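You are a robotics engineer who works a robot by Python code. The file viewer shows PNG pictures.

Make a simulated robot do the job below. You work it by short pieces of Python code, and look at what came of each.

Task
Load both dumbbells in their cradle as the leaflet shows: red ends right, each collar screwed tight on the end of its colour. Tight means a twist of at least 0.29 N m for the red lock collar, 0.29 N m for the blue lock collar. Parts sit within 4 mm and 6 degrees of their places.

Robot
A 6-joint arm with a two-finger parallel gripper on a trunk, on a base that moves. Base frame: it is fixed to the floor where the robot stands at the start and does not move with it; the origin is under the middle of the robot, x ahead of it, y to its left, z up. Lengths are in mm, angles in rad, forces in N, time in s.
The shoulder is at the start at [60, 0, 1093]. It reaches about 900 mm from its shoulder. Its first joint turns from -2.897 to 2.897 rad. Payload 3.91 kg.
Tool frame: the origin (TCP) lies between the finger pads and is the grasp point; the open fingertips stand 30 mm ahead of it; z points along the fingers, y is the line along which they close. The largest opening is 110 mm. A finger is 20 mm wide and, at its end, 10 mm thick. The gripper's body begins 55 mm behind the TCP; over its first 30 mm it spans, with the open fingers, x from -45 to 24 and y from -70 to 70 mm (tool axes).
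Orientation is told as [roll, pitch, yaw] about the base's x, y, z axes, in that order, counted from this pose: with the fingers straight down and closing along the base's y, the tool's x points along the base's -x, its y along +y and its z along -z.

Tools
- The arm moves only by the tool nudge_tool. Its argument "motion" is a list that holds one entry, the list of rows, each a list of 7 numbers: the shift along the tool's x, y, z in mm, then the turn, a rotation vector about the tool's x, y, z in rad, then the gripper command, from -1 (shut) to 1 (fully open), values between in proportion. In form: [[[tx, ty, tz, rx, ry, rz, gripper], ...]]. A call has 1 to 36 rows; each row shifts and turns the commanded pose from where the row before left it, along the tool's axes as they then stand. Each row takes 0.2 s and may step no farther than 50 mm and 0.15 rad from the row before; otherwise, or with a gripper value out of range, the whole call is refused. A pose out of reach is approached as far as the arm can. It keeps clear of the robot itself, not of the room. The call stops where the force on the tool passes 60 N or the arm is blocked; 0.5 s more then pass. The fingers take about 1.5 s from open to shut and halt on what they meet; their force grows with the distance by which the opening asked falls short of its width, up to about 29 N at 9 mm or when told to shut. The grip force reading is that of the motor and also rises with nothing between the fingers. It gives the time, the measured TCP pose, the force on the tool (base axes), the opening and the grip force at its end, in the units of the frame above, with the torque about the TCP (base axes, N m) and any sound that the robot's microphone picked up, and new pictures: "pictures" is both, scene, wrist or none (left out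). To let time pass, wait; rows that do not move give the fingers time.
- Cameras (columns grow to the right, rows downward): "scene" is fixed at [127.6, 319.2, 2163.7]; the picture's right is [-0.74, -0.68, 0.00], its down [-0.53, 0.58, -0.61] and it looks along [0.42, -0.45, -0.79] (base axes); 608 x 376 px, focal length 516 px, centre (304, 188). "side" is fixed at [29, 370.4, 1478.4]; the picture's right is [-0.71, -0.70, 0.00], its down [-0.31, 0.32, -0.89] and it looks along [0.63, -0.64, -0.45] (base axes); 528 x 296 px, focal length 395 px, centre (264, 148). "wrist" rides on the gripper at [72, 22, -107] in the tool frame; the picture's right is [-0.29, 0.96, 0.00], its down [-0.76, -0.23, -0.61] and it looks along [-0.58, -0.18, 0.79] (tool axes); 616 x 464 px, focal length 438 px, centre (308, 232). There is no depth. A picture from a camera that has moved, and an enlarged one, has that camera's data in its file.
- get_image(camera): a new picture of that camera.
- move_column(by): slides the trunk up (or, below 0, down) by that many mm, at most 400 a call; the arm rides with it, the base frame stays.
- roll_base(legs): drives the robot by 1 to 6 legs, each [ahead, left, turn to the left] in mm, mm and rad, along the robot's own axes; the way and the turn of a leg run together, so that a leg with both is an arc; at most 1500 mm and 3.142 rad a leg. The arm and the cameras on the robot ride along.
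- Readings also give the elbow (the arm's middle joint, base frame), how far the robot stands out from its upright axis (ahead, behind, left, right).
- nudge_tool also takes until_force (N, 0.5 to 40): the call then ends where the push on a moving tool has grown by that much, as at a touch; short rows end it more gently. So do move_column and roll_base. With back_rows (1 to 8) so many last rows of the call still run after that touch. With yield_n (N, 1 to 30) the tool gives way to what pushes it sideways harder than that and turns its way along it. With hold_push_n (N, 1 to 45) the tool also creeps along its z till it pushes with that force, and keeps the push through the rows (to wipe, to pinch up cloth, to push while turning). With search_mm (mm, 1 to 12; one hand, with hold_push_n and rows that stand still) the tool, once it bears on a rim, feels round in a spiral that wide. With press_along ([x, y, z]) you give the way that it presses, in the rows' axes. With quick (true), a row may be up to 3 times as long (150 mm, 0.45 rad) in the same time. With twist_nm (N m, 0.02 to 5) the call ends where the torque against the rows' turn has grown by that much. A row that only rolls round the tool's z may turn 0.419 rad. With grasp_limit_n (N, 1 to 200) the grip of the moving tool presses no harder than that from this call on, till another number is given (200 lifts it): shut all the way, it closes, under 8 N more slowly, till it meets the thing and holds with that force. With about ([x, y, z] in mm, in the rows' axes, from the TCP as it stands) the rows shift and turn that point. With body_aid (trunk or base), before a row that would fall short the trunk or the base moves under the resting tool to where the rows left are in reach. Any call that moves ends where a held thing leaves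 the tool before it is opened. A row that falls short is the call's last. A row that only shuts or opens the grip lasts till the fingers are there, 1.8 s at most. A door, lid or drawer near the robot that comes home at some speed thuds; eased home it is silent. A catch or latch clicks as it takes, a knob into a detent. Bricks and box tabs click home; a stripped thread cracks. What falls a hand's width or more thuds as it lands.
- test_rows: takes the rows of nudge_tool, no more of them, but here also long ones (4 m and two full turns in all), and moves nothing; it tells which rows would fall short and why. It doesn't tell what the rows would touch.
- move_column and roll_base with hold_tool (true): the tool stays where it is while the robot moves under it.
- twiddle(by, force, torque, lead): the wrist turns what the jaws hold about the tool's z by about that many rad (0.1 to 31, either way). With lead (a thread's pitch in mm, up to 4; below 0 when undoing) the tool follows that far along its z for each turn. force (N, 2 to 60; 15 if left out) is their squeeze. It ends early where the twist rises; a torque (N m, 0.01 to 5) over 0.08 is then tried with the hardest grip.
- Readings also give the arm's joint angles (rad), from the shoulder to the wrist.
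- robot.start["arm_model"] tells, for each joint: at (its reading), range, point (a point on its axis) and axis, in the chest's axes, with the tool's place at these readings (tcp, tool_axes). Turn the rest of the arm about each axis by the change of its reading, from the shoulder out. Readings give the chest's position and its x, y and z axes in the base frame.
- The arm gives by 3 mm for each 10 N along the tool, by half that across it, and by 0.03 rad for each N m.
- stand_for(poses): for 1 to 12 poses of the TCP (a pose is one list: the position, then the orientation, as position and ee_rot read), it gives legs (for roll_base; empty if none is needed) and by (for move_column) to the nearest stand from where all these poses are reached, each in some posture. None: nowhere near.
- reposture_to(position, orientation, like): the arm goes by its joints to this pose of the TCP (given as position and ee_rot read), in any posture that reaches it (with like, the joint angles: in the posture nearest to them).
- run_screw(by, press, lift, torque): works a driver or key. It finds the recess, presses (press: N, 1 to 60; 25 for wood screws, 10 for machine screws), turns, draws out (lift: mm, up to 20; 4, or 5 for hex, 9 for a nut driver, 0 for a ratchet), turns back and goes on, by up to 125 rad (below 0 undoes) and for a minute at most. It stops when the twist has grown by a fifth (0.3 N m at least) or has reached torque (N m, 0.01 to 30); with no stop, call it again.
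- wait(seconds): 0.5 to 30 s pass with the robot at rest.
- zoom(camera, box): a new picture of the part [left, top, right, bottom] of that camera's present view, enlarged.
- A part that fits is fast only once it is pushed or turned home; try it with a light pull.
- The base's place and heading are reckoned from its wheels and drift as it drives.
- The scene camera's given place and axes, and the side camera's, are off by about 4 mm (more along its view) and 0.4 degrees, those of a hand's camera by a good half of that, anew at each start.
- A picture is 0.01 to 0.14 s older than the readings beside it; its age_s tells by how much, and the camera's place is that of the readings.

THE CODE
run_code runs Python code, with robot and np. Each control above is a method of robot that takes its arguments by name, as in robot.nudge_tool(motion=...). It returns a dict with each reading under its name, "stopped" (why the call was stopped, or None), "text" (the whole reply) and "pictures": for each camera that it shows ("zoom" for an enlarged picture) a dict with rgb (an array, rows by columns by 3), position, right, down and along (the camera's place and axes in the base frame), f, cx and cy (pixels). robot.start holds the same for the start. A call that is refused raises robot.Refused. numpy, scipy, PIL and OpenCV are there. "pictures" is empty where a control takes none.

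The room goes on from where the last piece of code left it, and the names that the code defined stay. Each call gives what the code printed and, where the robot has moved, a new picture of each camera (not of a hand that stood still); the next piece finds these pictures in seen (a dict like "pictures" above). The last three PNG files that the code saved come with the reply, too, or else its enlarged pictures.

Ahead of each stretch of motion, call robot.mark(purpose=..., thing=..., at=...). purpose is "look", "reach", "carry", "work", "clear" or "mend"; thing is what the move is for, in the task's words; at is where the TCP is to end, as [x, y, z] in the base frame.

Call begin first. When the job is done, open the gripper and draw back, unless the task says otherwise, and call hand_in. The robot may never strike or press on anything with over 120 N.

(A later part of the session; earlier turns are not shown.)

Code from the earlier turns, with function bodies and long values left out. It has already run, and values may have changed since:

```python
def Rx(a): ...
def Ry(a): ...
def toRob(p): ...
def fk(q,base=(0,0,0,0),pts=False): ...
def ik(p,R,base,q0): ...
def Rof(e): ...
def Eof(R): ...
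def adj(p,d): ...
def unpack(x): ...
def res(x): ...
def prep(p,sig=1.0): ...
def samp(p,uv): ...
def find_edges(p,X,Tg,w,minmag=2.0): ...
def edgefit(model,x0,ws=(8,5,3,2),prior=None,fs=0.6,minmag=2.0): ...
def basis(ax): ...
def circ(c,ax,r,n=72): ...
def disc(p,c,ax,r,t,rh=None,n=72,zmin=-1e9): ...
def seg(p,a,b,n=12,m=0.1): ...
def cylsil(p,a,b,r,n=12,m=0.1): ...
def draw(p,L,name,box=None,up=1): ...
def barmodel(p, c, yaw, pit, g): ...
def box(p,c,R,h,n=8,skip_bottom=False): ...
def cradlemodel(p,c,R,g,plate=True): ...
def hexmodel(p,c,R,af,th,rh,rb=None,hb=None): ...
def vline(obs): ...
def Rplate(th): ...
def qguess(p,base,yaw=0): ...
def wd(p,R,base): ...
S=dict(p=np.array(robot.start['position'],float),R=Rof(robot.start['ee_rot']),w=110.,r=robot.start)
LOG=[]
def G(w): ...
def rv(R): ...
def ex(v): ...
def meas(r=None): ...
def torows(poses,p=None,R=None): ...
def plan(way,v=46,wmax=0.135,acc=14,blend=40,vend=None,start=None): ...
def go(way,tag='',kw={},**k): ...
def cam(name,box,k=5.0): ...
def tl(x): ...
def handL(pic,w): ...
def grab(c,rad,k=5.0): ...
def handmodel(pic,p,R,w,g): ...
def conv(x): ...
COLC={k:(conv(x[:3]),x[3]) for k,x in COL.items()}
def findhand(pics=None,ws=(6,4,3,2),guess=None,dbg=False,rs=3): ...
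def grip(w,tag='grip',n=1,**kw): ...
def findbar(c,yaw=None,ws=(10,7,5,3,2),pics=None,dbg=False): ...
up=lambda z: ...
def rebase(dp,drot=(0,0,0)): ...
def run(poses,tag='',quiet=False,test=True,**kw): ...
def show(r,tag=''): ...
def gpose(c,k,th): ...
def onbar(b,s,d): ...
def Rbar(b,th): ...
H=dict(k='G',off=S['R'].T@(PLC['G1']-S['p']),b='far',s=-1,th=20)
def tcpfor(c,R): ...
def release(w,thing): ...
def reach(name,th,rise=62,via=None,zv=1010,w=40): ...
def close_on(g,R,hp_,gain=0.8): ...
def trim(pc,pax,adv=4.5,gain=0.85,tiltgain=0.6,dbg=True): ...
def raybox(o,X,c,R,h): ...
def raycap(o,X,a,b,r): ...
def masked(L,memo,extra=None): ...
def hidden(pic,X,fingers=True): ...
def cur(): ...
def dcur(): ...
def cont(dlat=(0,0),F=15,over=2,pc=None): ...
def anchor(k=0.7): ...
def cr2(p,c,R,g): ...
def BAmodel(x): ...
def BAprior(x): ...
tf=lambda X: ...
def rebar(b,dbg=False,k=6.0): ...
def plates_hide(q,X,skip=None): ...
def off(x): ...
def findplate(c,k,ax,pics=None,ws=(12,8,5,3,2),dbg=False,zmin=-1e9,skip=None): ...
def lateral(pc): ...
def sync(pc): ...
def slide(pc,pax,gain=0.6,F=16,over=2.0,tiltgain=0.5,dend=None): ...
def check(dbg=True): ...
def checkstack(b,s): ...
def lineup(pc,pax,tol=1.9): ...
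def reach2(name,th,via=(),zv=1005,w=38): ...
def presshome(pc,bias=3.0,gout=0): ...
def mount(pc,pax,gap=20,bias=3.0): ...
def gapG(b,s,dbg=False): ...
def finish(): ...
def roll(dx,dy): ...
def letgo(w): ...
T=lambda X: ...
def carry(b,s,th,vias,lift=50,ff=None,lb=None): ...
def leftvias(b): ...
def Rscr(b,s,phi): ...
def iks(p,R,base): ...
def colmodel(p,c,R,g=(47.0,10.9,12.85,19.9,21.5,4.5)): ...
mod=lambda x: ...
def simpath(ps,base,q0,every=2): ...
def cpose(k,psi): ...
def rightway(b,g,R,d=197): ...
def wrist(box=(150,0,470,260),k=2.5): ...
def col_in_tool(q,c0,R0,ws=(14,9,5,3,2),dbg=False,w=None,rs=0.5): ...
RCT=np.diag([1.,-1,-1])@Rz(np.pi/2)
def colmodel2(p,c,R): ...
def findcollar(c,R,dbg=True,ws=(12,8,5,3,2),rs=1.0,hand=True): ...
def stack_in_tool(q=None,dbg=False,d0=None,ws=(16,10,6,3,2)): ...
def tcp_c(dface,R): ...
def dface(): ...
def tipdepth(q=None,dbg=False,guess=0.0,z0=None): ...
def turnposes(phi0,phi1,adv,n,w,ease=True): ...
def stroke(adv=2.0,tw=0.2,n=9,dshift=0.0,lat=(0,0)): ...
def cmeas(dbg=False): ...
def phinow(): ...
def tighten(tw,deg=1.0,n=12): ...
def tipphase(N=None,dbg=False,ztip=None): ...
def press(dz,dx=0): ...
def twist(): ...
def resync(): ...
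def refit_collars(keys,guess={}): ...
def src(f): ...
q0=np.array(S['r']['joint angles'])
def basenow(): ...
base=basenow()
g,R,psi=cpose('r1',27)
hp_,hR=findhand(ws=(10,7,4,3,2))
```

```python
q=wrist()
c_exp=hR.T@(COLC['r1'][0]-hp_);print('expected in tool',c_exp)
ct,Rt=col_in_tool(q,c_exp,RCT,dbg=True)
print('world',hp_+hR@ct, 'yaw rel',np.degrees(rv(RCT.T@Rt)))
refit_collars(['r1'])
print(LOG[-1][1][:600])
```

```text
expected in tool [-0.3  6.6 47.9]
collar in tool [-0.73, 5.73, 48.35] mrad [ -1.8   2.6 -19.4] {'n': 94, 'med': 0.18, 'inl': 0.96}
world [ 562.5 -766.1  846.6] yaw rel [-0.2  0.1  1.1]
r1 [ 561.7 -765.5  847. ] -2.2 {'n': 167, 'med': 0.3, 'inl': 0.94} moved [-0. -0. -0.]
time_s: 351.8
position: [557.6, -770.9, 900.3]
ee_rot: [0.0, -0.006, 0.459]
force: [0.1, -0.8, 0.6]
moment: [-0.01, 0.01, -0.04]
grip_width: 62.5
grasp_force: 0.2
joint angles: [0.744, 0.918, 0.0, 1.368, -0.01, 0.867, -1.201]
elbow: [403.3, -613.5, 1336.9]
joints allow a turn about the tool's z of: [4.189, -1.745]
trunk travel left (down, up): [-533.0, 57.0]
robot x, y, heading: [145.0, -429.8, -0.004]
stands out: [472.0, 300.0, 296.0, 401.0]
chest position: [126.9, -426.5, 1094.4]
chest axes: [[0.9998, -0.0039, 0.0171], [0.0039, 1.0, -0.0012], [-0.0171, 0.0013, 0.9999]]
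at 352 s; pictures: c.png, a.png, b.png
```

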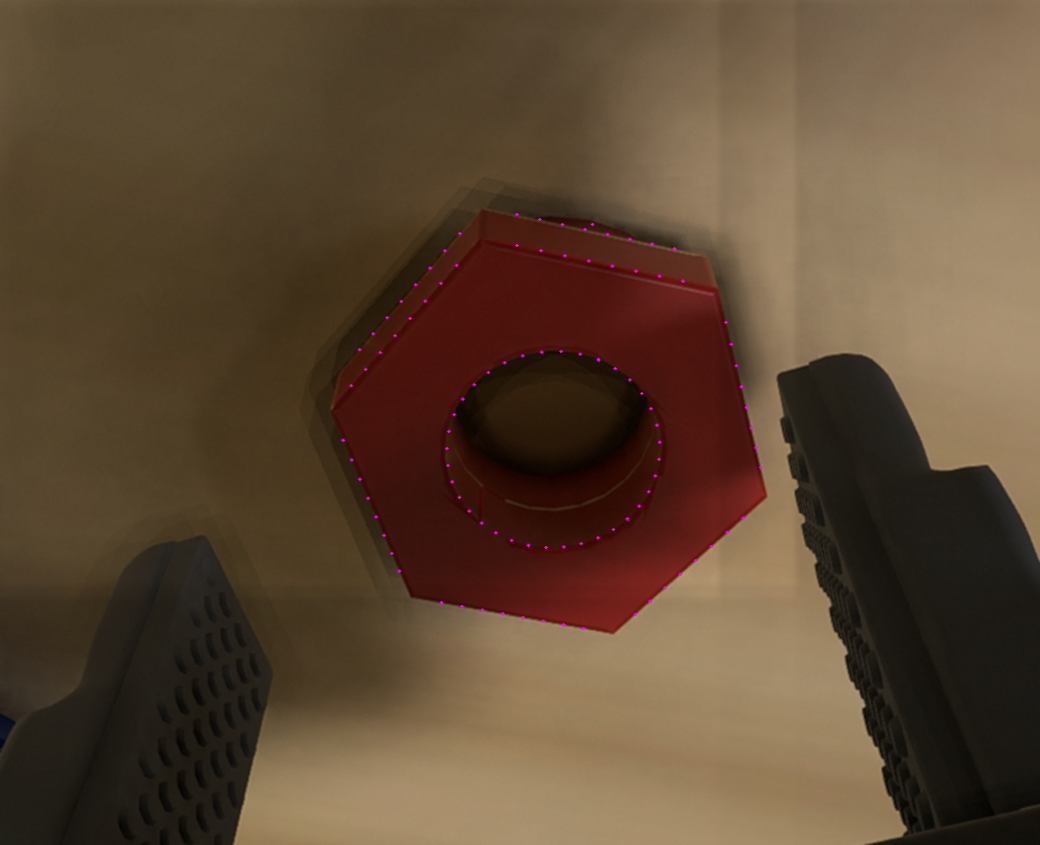

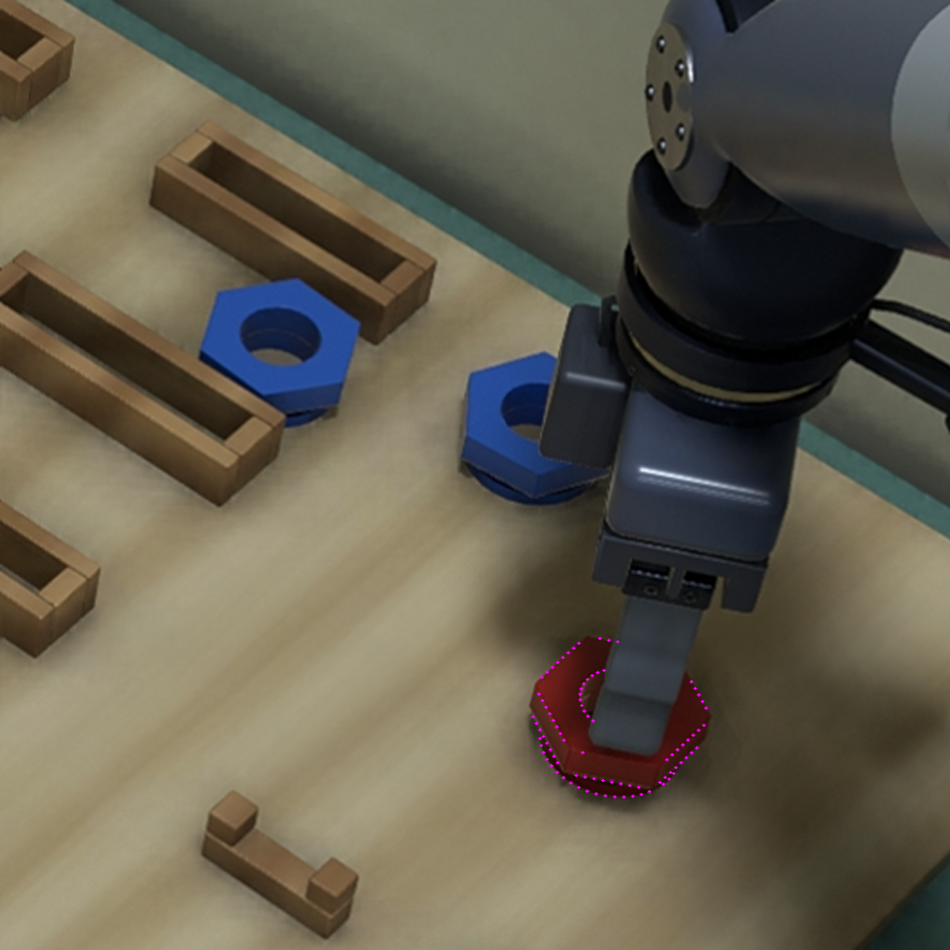

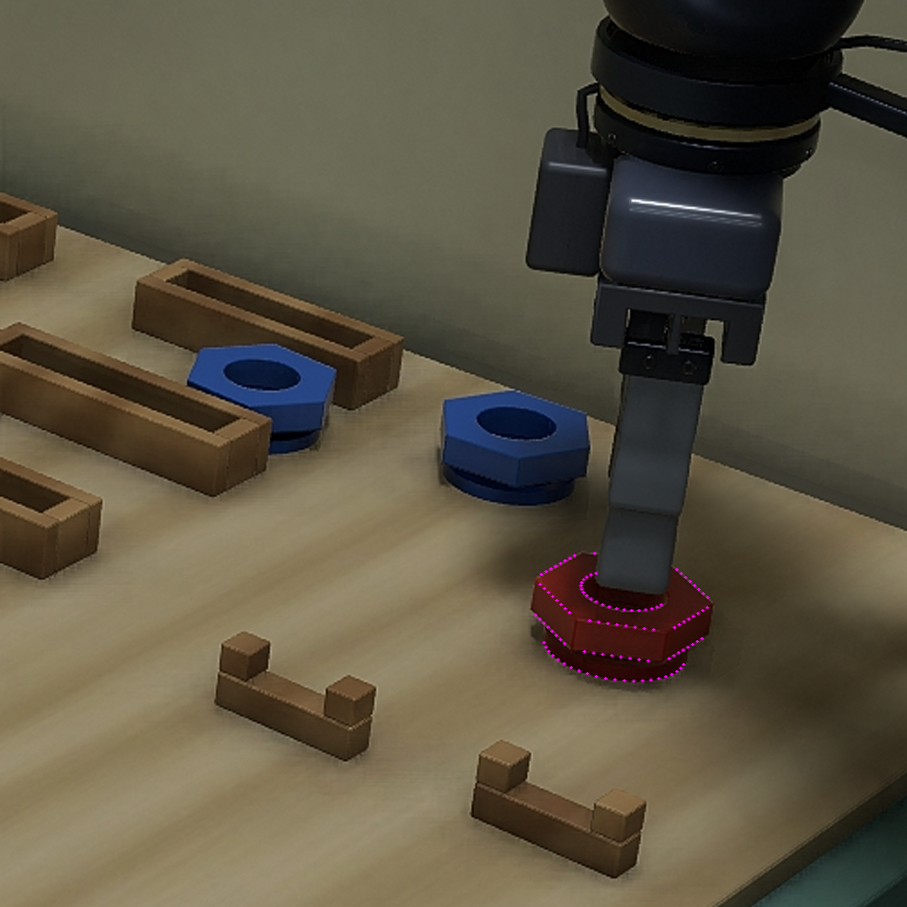

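```python
COLC['r1']=(np.array([562.1,-765.8,846.7]),-2.3)
rebase(0.8*(hp_-S['p']))
g,R,psi=cpose('r1',27)
robot.mark(purpose='reach',thing='red lock collar',at=[float(v) for v in g])
go([dict(p=g+up(22),R=R,v=10,b=6),dict(p=g,R=R,v=10)],'down',kw=dict(until_force=8))
hp_,hR=findhand(ws=(10,7,4,3,2))
q=wrist();ct,Rt=col_in_tool(q,np.array([0,0,14.5]),RCT,dbg=True)
```

```text
down t 353.6 aim [ 562.1 -765.8  860.7] read-aim [-4.   1.1  4.6] mrad [-2. -5. -1.] F [-0.2, 0.4, 0.1] M [0.04, 0.01, -0.01] w 62.5 0.1 | stop: None | []
hand - aim [-1.36, 1.53, -0.86] mrad [25.4 -2.1  0.9] {'n': 107, 'med': 0.34, 'inl': 0.9}
collar in tool [-0.32, -0.32, 13.91] mrad [-13.8   8.6  -0. ] {'n': 87, 'med': 0.21, 'inl': 0.94}
at 354 s; pictures: scene, wrist, side, c.png
```

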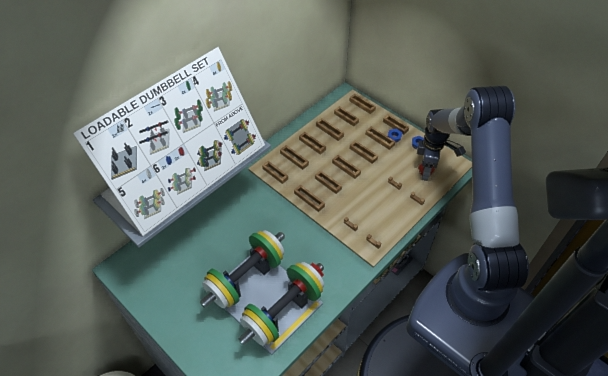

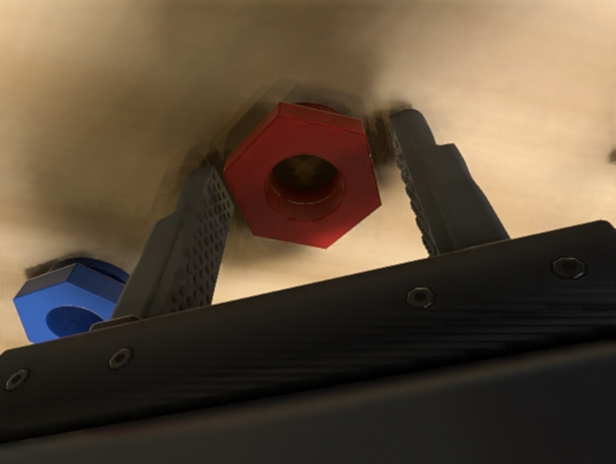

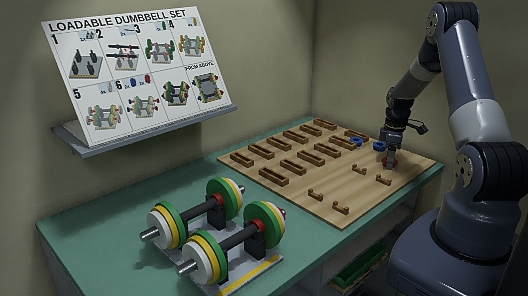

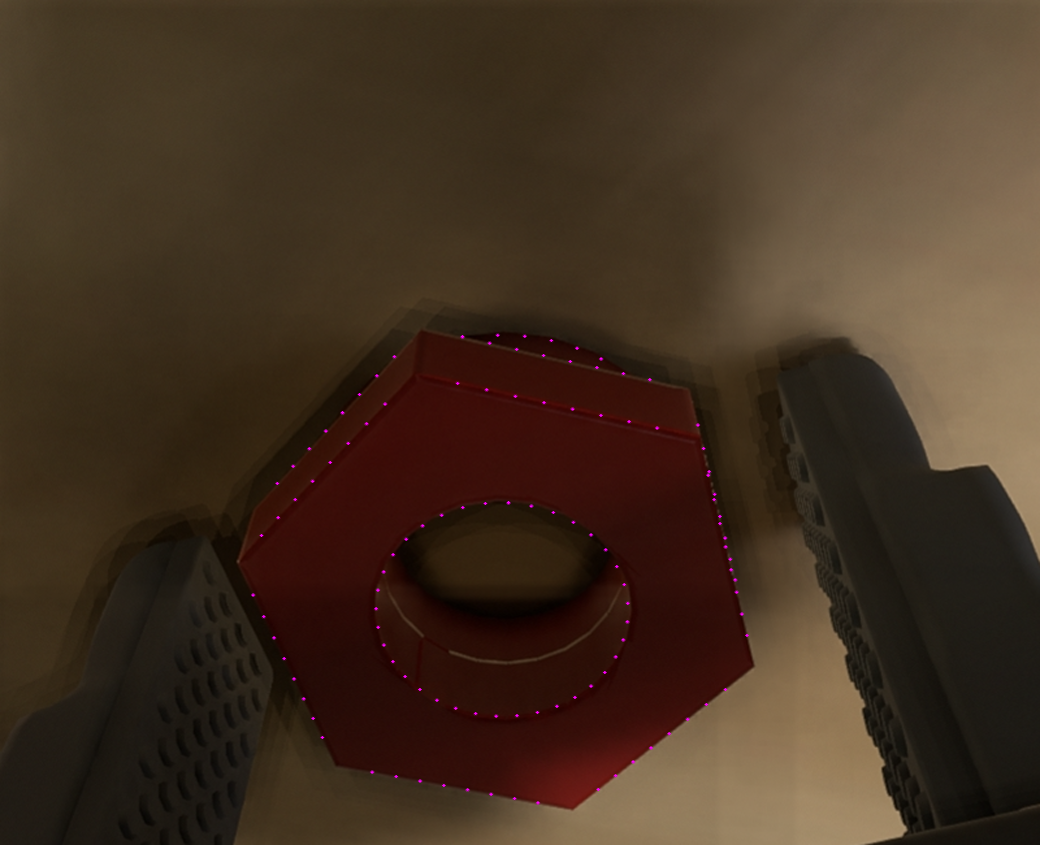

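```python
r=run([(g,R,54),(g,R,0)],'grip',test=False)
assert 44.5<r['grip_width']<48
q=wrist();ct,Rt=col_in_tool(q,np.array([0,0,14.2]),RCT)
H.clear();H.update(k='C',b='far',s=-1,ct=ct.copy())
if np.abs(ct[:2]).max()<1.2:
    way=rightway('far',g,R,d=194)
    robot.mark(purpose='carry',thing='red lock collar',at=[float(v) for v in onbar('far',-1,166)])
    go(way,'carry')
    cc,cR,d=findcollar(S['p']+S['R']@ct,S['R']@RCT)
    print('collar - book',cc-(S['p']+S['R']@ct))
```

```text
grip t 355.0 aim [ 562.1 -765.8  860.7] read-aim [-3.8  1.4  4.9] mrad [-3. -3. -1.] F [-0.2, 1.1, 0.3] M [0.05, -0.01, -0.01] w 46.2 29.1 | stop: None | []
collar in tool [-0.39, 0.15, 14.07] mrad [-12.    9.1   0.2] {'n': 69, 'med': 0.23, 'inl': 0.94}
carry t 359.7 aim [ 710.1 -281.2  899.4] read-aim [-3.9  0.1  2.9] mrad [-6.  1. -3.] F [0.2, -0.1, -1.1] M [-0.01, 0.01, 0.01] w 46.2 29.3 | stop: None | []
collar boss face d 160.86 lateral [-1.62, -0.01, -1.98] tilt mrad [ 1.9 -0.   4.8] {'n': 196, 'med': 0.28, 'inl': 0.98}
collar - book [-1.9 -1.  -2.3]
at 360 s; pictures: scene, wrist, side, a.png, b.png
```

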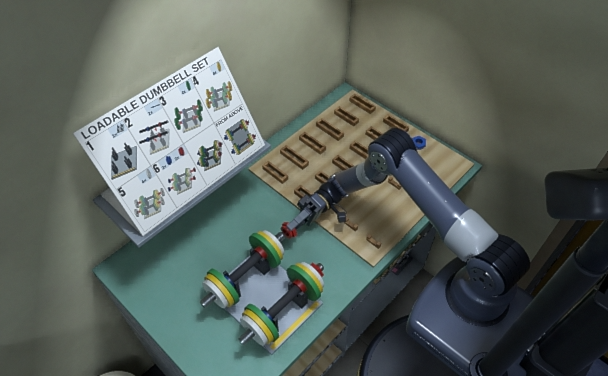

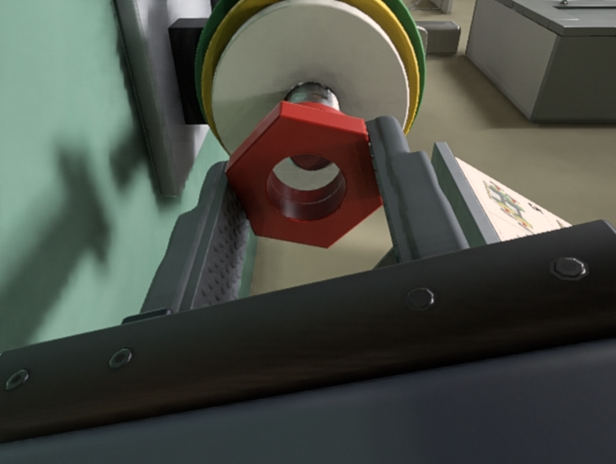

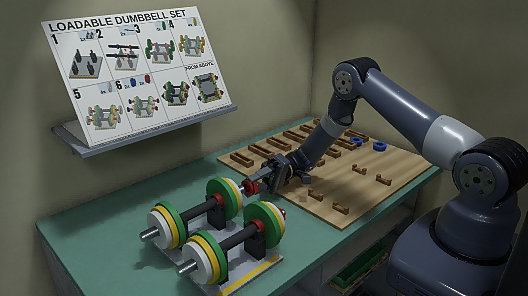

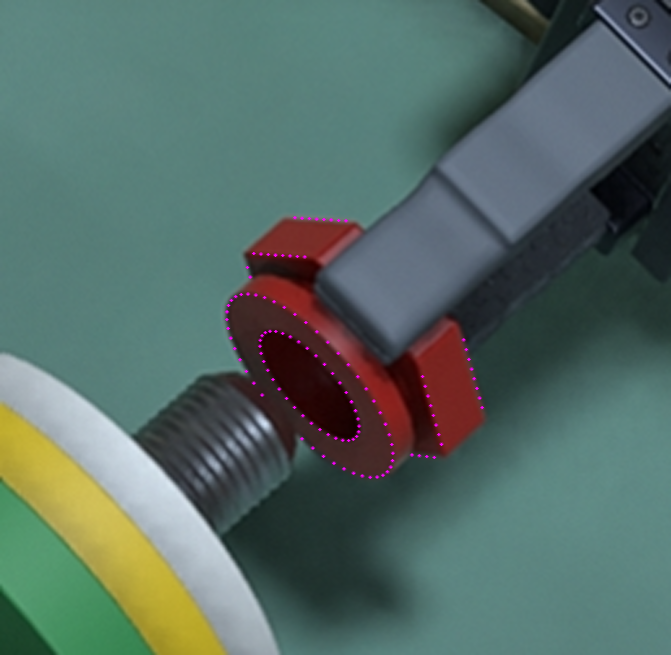

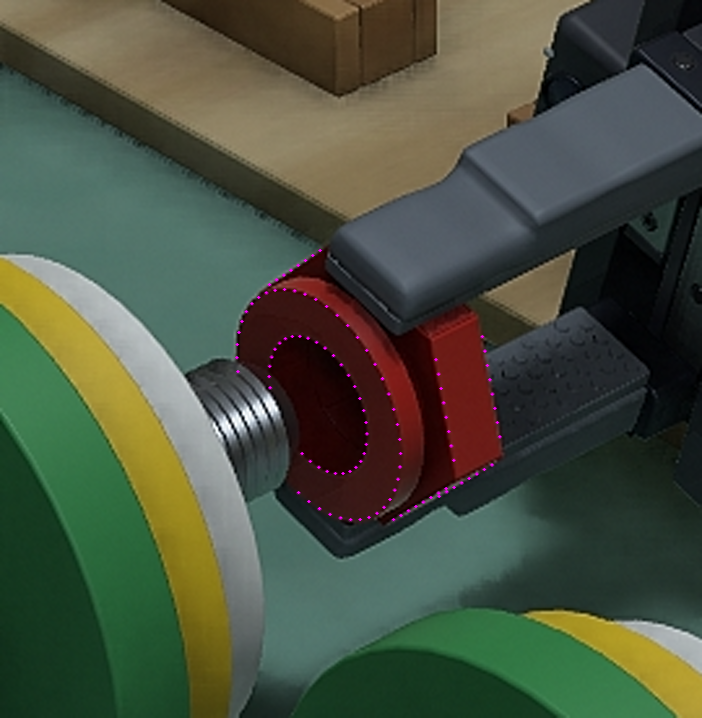

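```python
Rs=Rscr('far',-1,-90)
rebase(0.85*(cc-(S['p']+S['R']@ct)))
robot.mark(purpose='carry',thing='red lock collar',at=[float(v) for v in tcp_c(131.7,Rs)])
r=go([dict(p=tcp_c(156,Rs),R=Rs,v=4,b=2),dict(p=tcp_c(141,Rs),R=Rs,v=4)],'slide',kw=dict(until_force=5))
d=cmeas(True)
```

```text
slide t 361.5 aim [ 710.  -268.4  899.2] read-aim [-2.   0.9  7.5] mrad [-7. -1. -3.] F [0.9, -0.4, -2.5] M [-0.08, 0.01, 0.01] w 46.2 29.2 | stop: stopped in row 6: the force on the tool changed by as much as was asked; the commanded pose now lies on the row's line, as far along as the tool got | []
collar boss face d 147.14 lateral [-0.46, -0.0, 1.6] tilt mrad [-0.   0.   4.1] {'n': 175, 'med': 0.25, 'inl': 0.95}
at 361 s; pictures: scene, wrist, side, a.png, b.png
```

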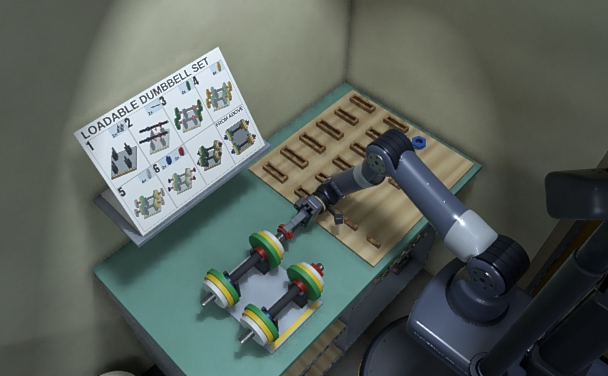

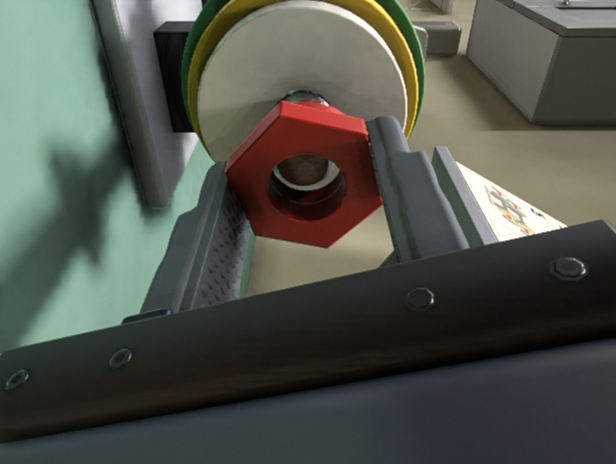

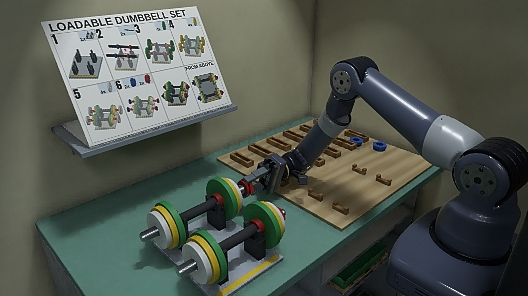

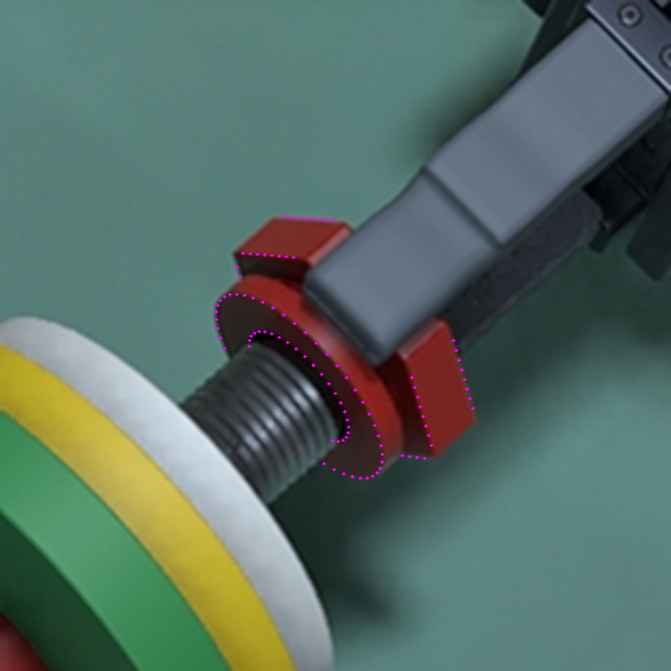

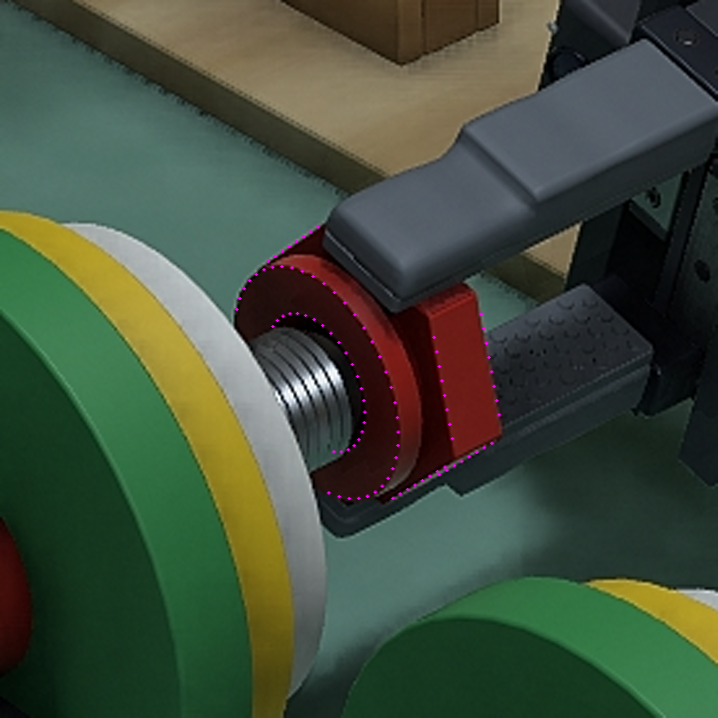

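```python
cc,cR,d=findcollar(S['p']+S['R']@H['ct'],S['R']@RCT,dbg=False,ws=(8,5,3,2),rs=3.0)
e=cc-(S['p']+S['R']@H['ct']);print(e)
rebase(e*np.array([0.7,1,0.75]))
r=go([dict(p=tcp_c(144.5,Rs),R=Rs,v=3,b=1),dict(p=tcp_c(130.5,Rs),R=Rs,v=4)],'slide',kw=dict(until_force=6))
d=cmeas(True)
```

```text
collar boss face d 147.18 lateral [-0.45, -0.0, 1.53] tilt mrad [ 0.2 -0.   3.4] {'n': 169, 'med': 0.29, 'inl': 0.95}
[-0.4 -0.1  1.5]
slide t 362.8 aim [ 710.3 -251.9  899.2] read-aim [-2.9  0.4  5.2] mrad [-2. -3. -5.] F [0.4, -2.9, 1.0] M [0.07, 0.03, -0.05] w 46.2 29.2 | stop: None | []
collar boss face d 131.51 lateral [-0.45, -0.0, 0.63] tilt mrad [ 6.8 -0.1  0.1] {'n': 122, 'med': 0.3, 'inl': 0.98}
at 363 s; pictures: scene, wrist, side, a.png, b.png
```

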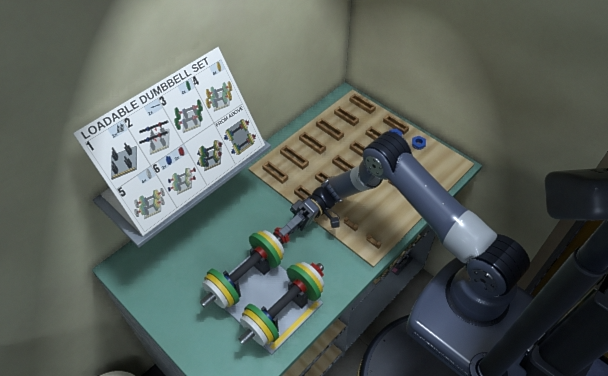

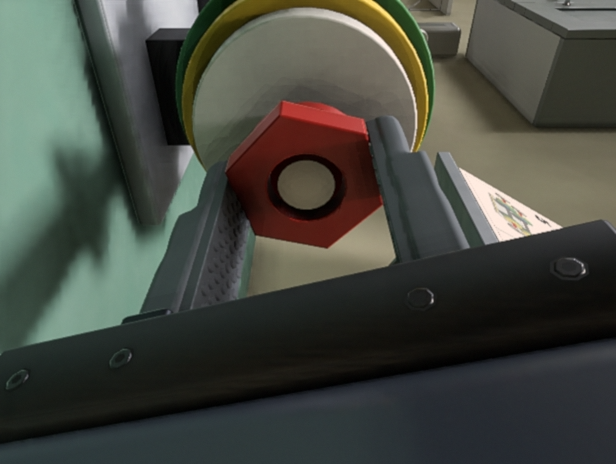

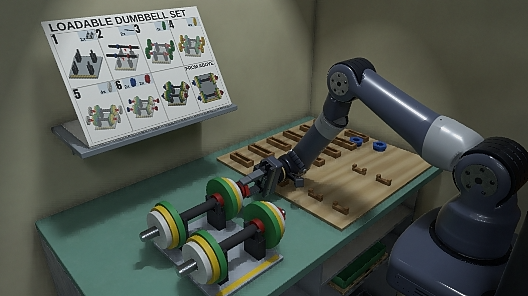

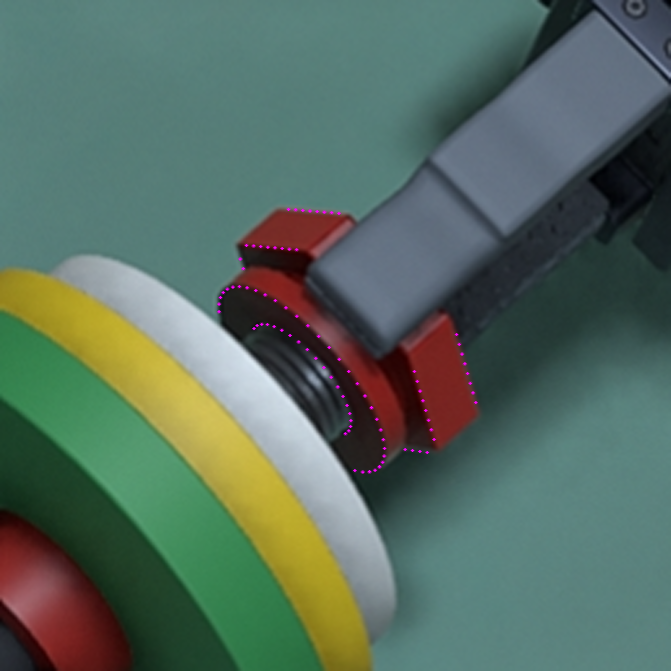

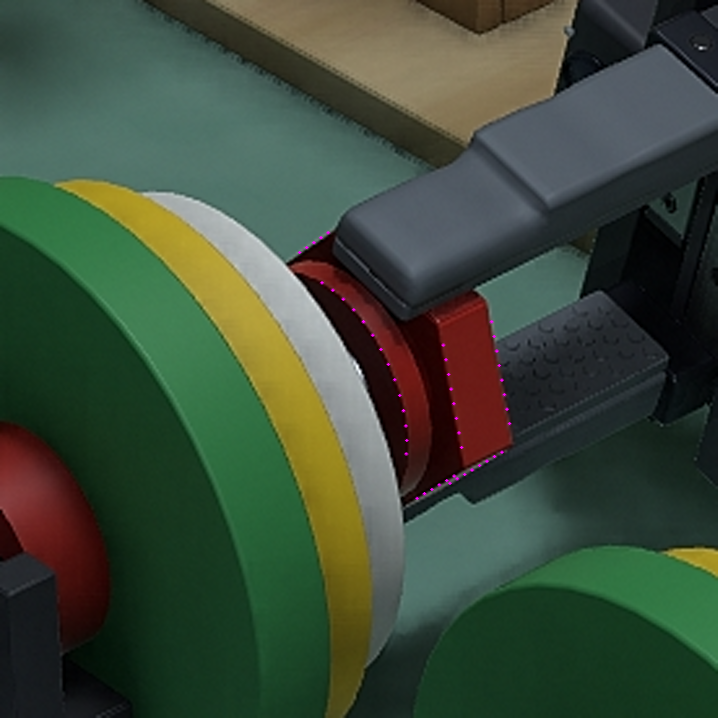

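```python
robot.mark(purpose='work',thing='red lock collar',at=[float(v) for v in tcp_c(111.5,Rs)])
r=run(turnposes(-90,90,2.4,11,0),'turn',twist_nm=0.25)
d=cmeas(True);print('book',dface(),'phi',phinow(),'twist',twist())
```

```text
turn t 365.4 aim [ 711.  -249.5  899.7] read-aim [-2.5 -0.3  4.7] mrad [ 3. -8. -3.] F [0.2, -4.9, 0.3] M [-0.04, -0.02, 0.0] w 46.2 28.8 | stop: None | []
collar boss face d 129.35 lateral [0.08, 0.0, 0.15] tilt mrad [ 0.7 -0.   0.2] {'n': 104, 'med': 0.37, 'inl': 0.98}
book 128.09999999999997 phi 89.99999999999999 twist 0.020763995871417192
at 365 s; pictures: scene, wrist, side, a.png, b.png
```

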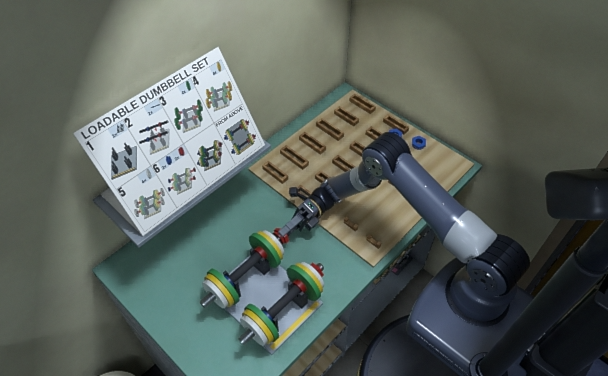

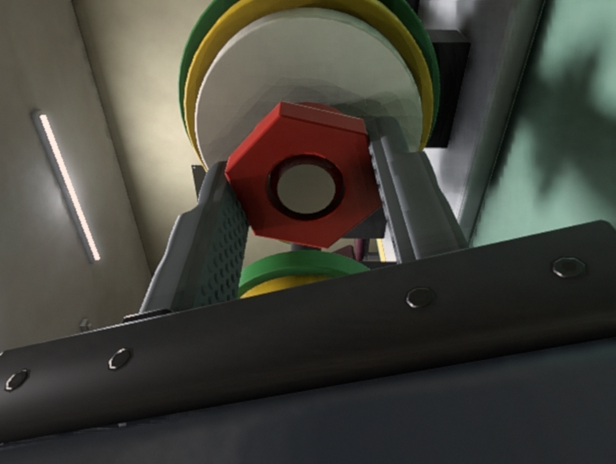

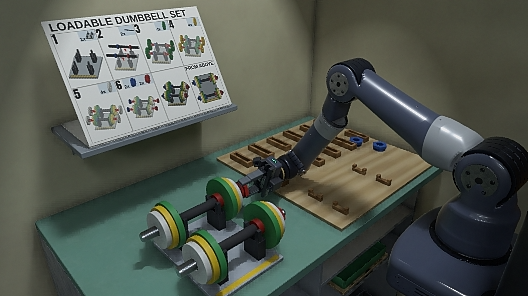

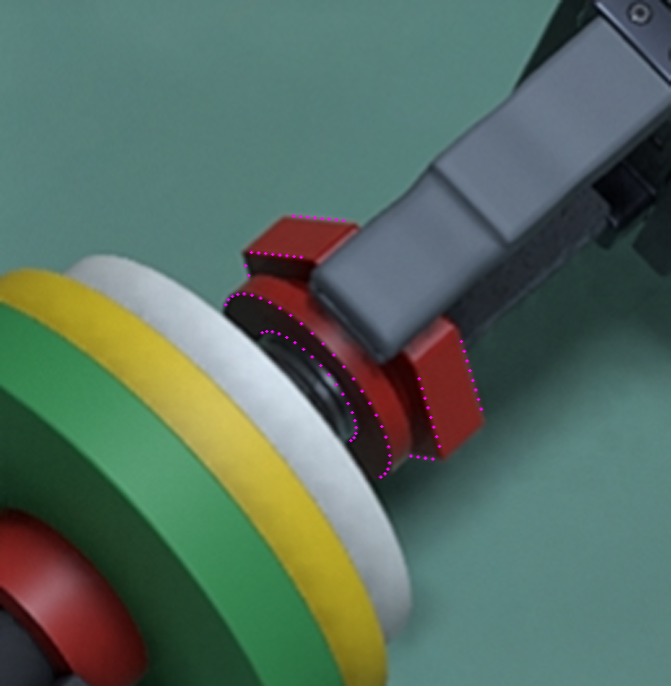

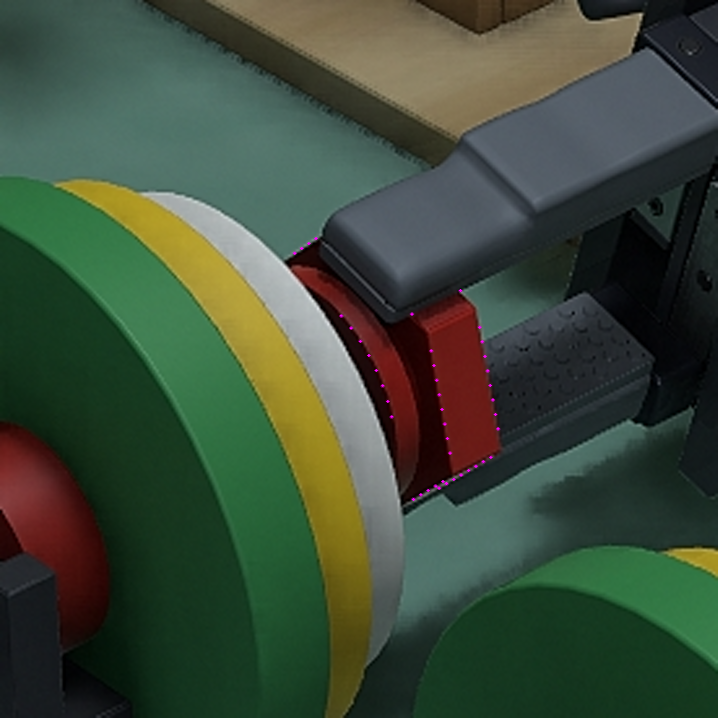

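```python
for i in range(3):
    r=stroke(2.5,dshift=0.9 if i==0 else 0)
    d=cmeas(i==2);print('   book',round(dface(),2),'twist',round(twist(),3))
    if r['stopped'] or np.abs(r['force']).max()>8: break
```

```text
regrip t 369.9 aim [ 710.7 -250.4  899.4] read-aim [-3.1  0.9  5.2] mrad [-1. -4. -1.] F [-2.5, 2.1, 1.0] M [0.07, 0.01, -0.05] w 46.2 28.6 | stop: None | []
turn t 372.0 aim [ 710.7 -247.9  899.4] read-aim [-1.1  1.8  4.4] mrad [-1. -1. -8.] F [2.2, 3.0, -0.1] M [0.05, -0.07, -0.22] w 46.2 29.4 | stop: None | []
collar boss face d 126.93 lateral [0.11, 0.0, 0.07] tilt mrad [ 0.3 -0.   0. ] {'n': 86, 'med': 0.28, 'inl': 0.95}
   book 126.5 twist 0.069
regrip t 375.5 aim [ 710.7 -247.9  899.4] read-aim [-3.4  1.6  5.4] mrad [-3. -6. -5.] F [-3.0, 0.4, 1.2] M [0.03, 0.09, -0.02] w 46.2 28.9 | stop: None | []
turn t 377.8 aim [ 710.8 -245.4  899.4] read-aim [-0.9  1.9  5.6] mrad [ 2. -6. -4.] F [3.4, 3.6, 1.0] M [0.16, -0.06, 0.02] w 46.2 28.6 | stop: None | []
collar boss face d 123.87 lateral [-0.5, -0.0, 1.03] tilt mrad [ 0.2 -0.   0.1] {'n': 70, 'med': 0.38, 'inl': 0.93}
   book 124.0 twist 0.057
regrip t 382.1 aim [ 710.8 -245.4  899.4] read-aim [-1.7  1.4  5.1] mrad [ 0. -6. -5.] F [-0.9, -0.6, 3.5] M [0.03, 0.04, 0.0] w 46.2 28.3 | stop: None | []
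turn t 384.3 aim [ 710.8 -242.9  899.4] read-aim [-1.8  0.6  4.6] mrad [ 1. -5. -5.] F [0.7, 0.0, 0.5] M [-0.05, 0.0, -0.02] w 46.2 29.3 | stop: None | []
collar boss face d 121.73 lateral [-0.1, -0.0, 0.36] tilt mrad [-30.9   0.6   0.1] {'n': 55, 'med': 0.24, 'inl': 0.95}
   book 121.5 twist 0.001
at 384 s; pictures: scene, wrist, side, a.png, b.png
```

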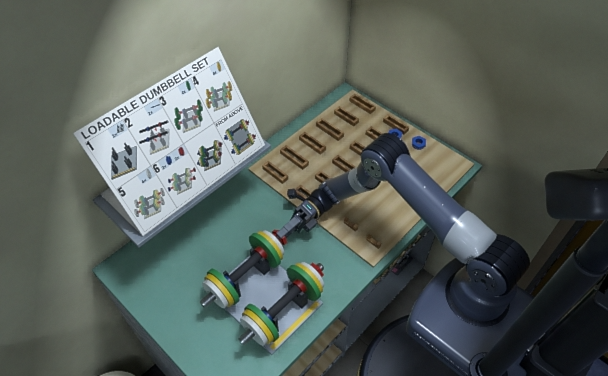

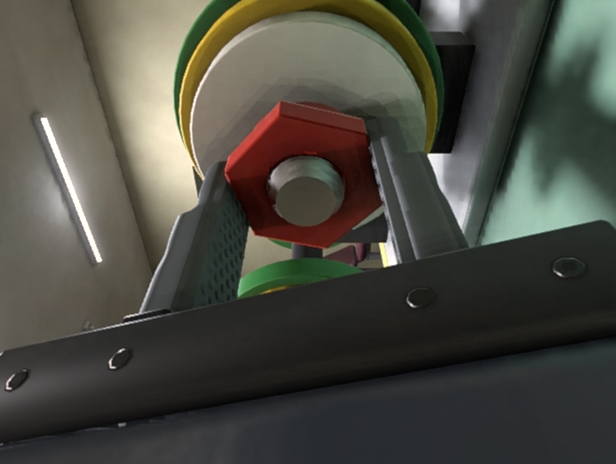

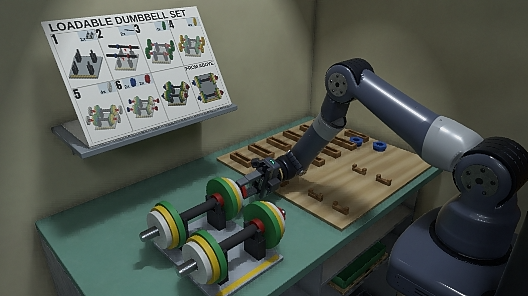

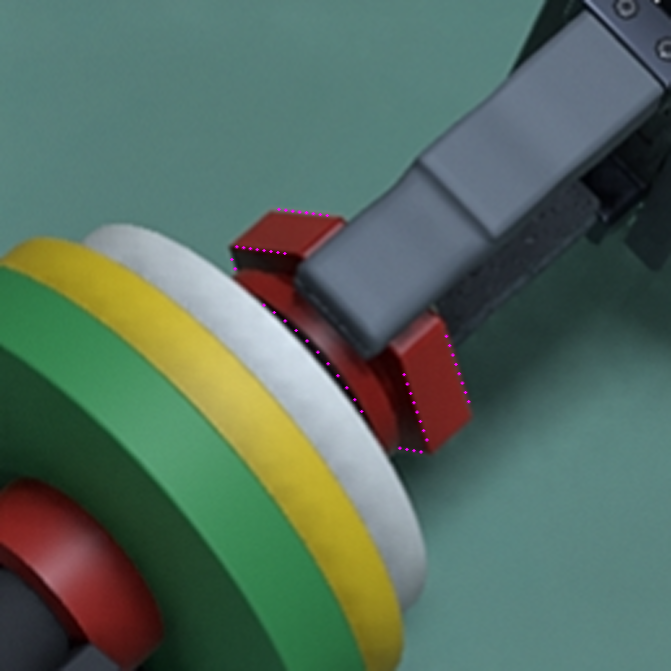

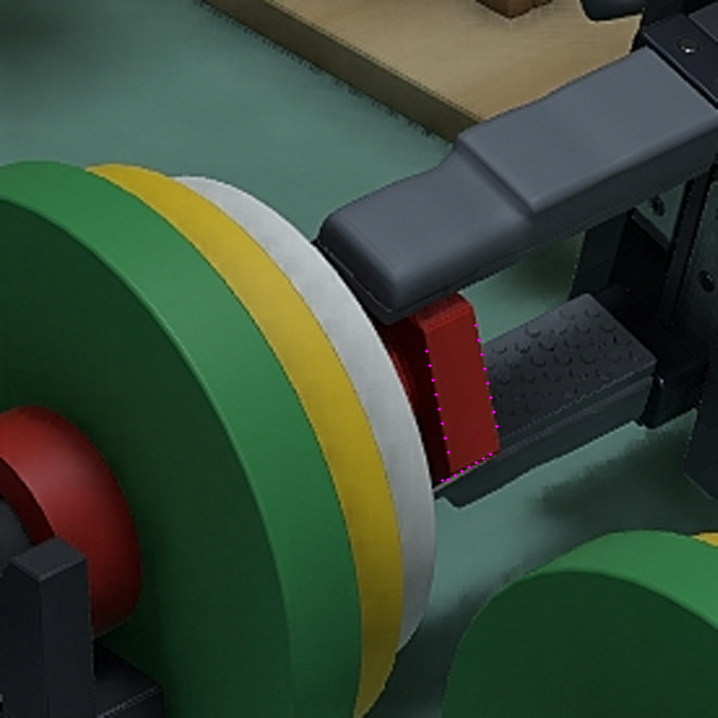

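```python
for i in range(3):
    r=stroke(2.5,n=9 if i<2 else 10)
    d=cmeas(i==2);print('   book',round(dface(),2),'twist',round(twist(),3))
    if r['stopped'] or np.abs(r['force']).max()>8: break
q=wrist();col_in_tool(q,H['ct'],RCT)
```

```text
regrip t 387.7 aim [ 710.8 -242.9  899.4] read-aim [-1.9  2.   5.5] mrad [-5. -1. -3.] F [0.7, 0.2, 1.2] M [0.01, -0.04, 0.0] w 46.2 28.8 | stop: None | []
turn t 389.9 aim [ 710.9 -240.4  899.4] read-aim [-2.2  0.6  4. ] mrad [ 1. -2. -5.] F [0.9, 3.0, 1.1] M [0.1, -0.06, -0.05] w 46.2 28.8 | stop: None | []
collar boss face d 118.7 lateral [-0.67, -0.0, 1.08] tilt mrad [ 0.2 -0.  -0.3] {'n': 44, 'med': 0.14, 'inl': 1.0}
   book 119.0 twist 0.058
regrip t 393.3 aim [ 710.9 -240.4  899.4] read-aim [-2.7  1.3  6.5] mrad [ 0. -7. -5.] F [-0.8, 0.0, 0.9] M [0.01, 0.04, 0.0] w 46.2 29.4 | stop: None | []
turn t 395.5 aim [ 710.9 -237.9  899.4] read-aim [-2.2  1.5  5.5] mrad [-1. -1. -7.] F [-0.2, 2.5, 4.4] M [0.09, -0.05, -0.03] w 46.2 28.8 | stop: None | []
collar boss face d 116.37 lateral [-0.65, -0.0, 0.83] tilt mrad [ 0.2 -0.  -0.2] {'n': 41, 'med': 0.19, 'inl': 1.0}
   book 116.5 twist 0.048
regrip t 399.9 aim [ 710.9 -237.9  899.4] read-aim [-2.3  1.5  5.5] mrad [ 0. -6. -8.] F [-0.5, -0.2, 3.4] M [0.18, -0.05, -0.02] w 46.2 29.0 | stop: None | []
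turn t 402.3 aim [ 711.  -235.4  899.4] read-aim [-1.1  1.8  4.4] mrad [ 2. -9. -7.] F [4.1, 1.6, 0.4] M [0.02, -0.09, 0.04] w 46.2 28.3 | stop: None | []
collar boss face d 113.78 lateral [-0.7, -0.0, 0.93] tilt mrad [-0.  0. -0.] {'n': 34, 'med': 0.09, 'inl': 1.0}
   book 114.0 twist 0.09
collar in tool [-0.64, 0.24, 13.81] mrad [ 1.  -0.2  6.7] {'n': 66, 'med': 0.16, 'inl': 0.94}
at 402 s; pictures: scene, wrist, side, a.png, b.png
```

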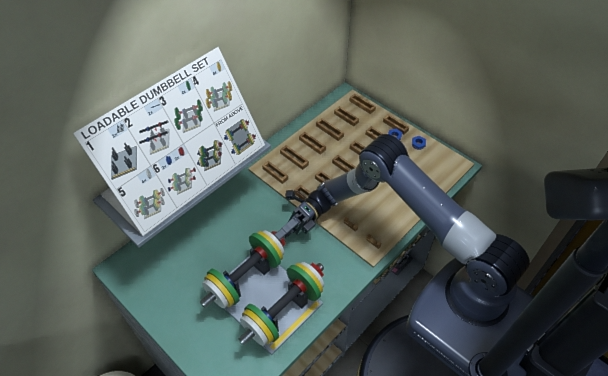

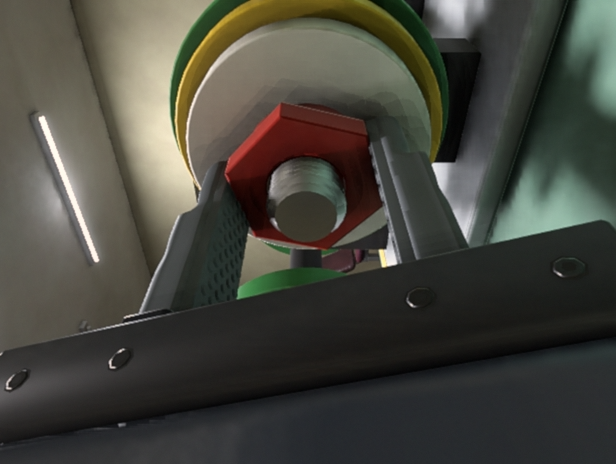

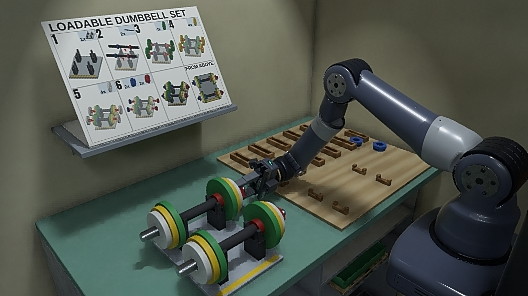

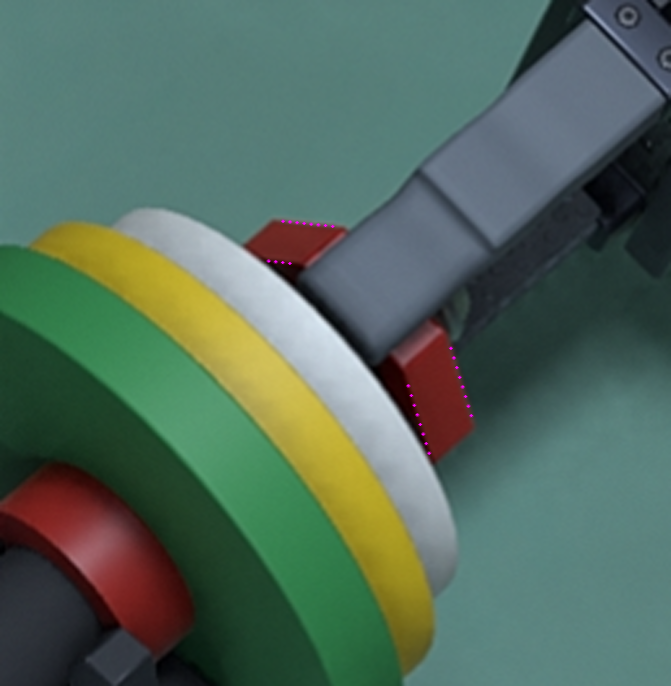

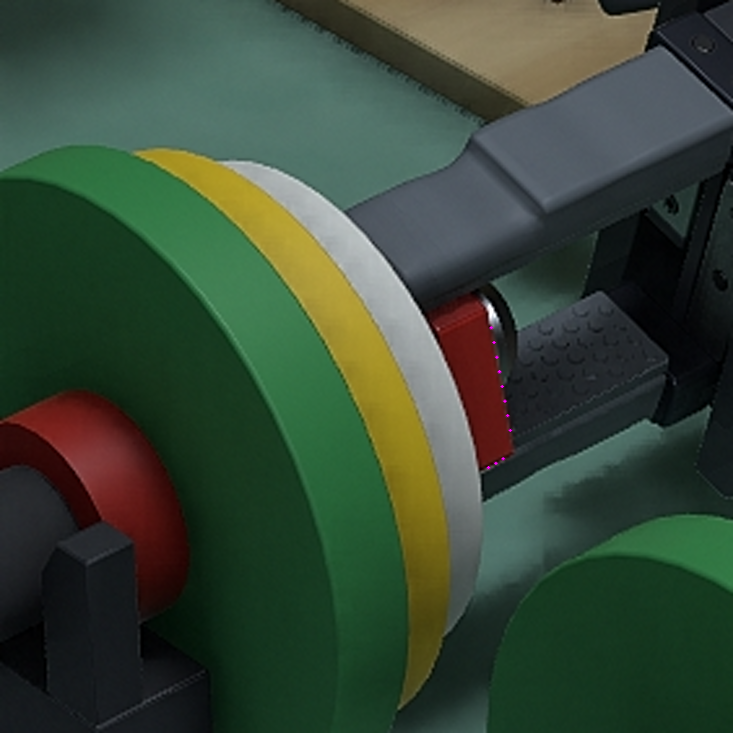

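```python
r=stroke(2.5,tw=0.25,n=16)
print('book',round(dface(),2),'phi',phinow(),'twist',round(twist(),3))
d=cmeas(True)
tipphase(24)
```

```text
regrip t 405.7 aim [ 711.  -235.4  899.4] read-aim [-3.2  1.2  4.7] mrad [-1. -5. -3.] F [-0.8, -0.2, 1.8] M [0.07, 0.02, 0.05] w 46.2 28.4 | stop: None | []
turn t 409.3 aim [ 711.  -232.9  899.4] read-aim [-0.5  1.5  6.1] mrad [ 0. -3. -7.] F [0.3, -1.5, 0.9] M [-0.04, -0.06, -0.15] w 46.2 28.7 | stop: None | []
book 111.5 phi 89.99999999999999 twist 0.061
collar boss face d 111.47 lateral [-0.48, -0.0, 0.53] tilt mrad [-0.   0.   0.1] {'n': 28, 'med': 0.08, 'inl': 1.0}
facets N 24 amp 0.031 phase deg -6.87 of 15.0 [-1.34, 0.19, 9.46] {'n': 117, 'med': 0.37, 'inl': 0.95}
at 409 s; pictures: scene, wrist, side, a.png, b.png
```

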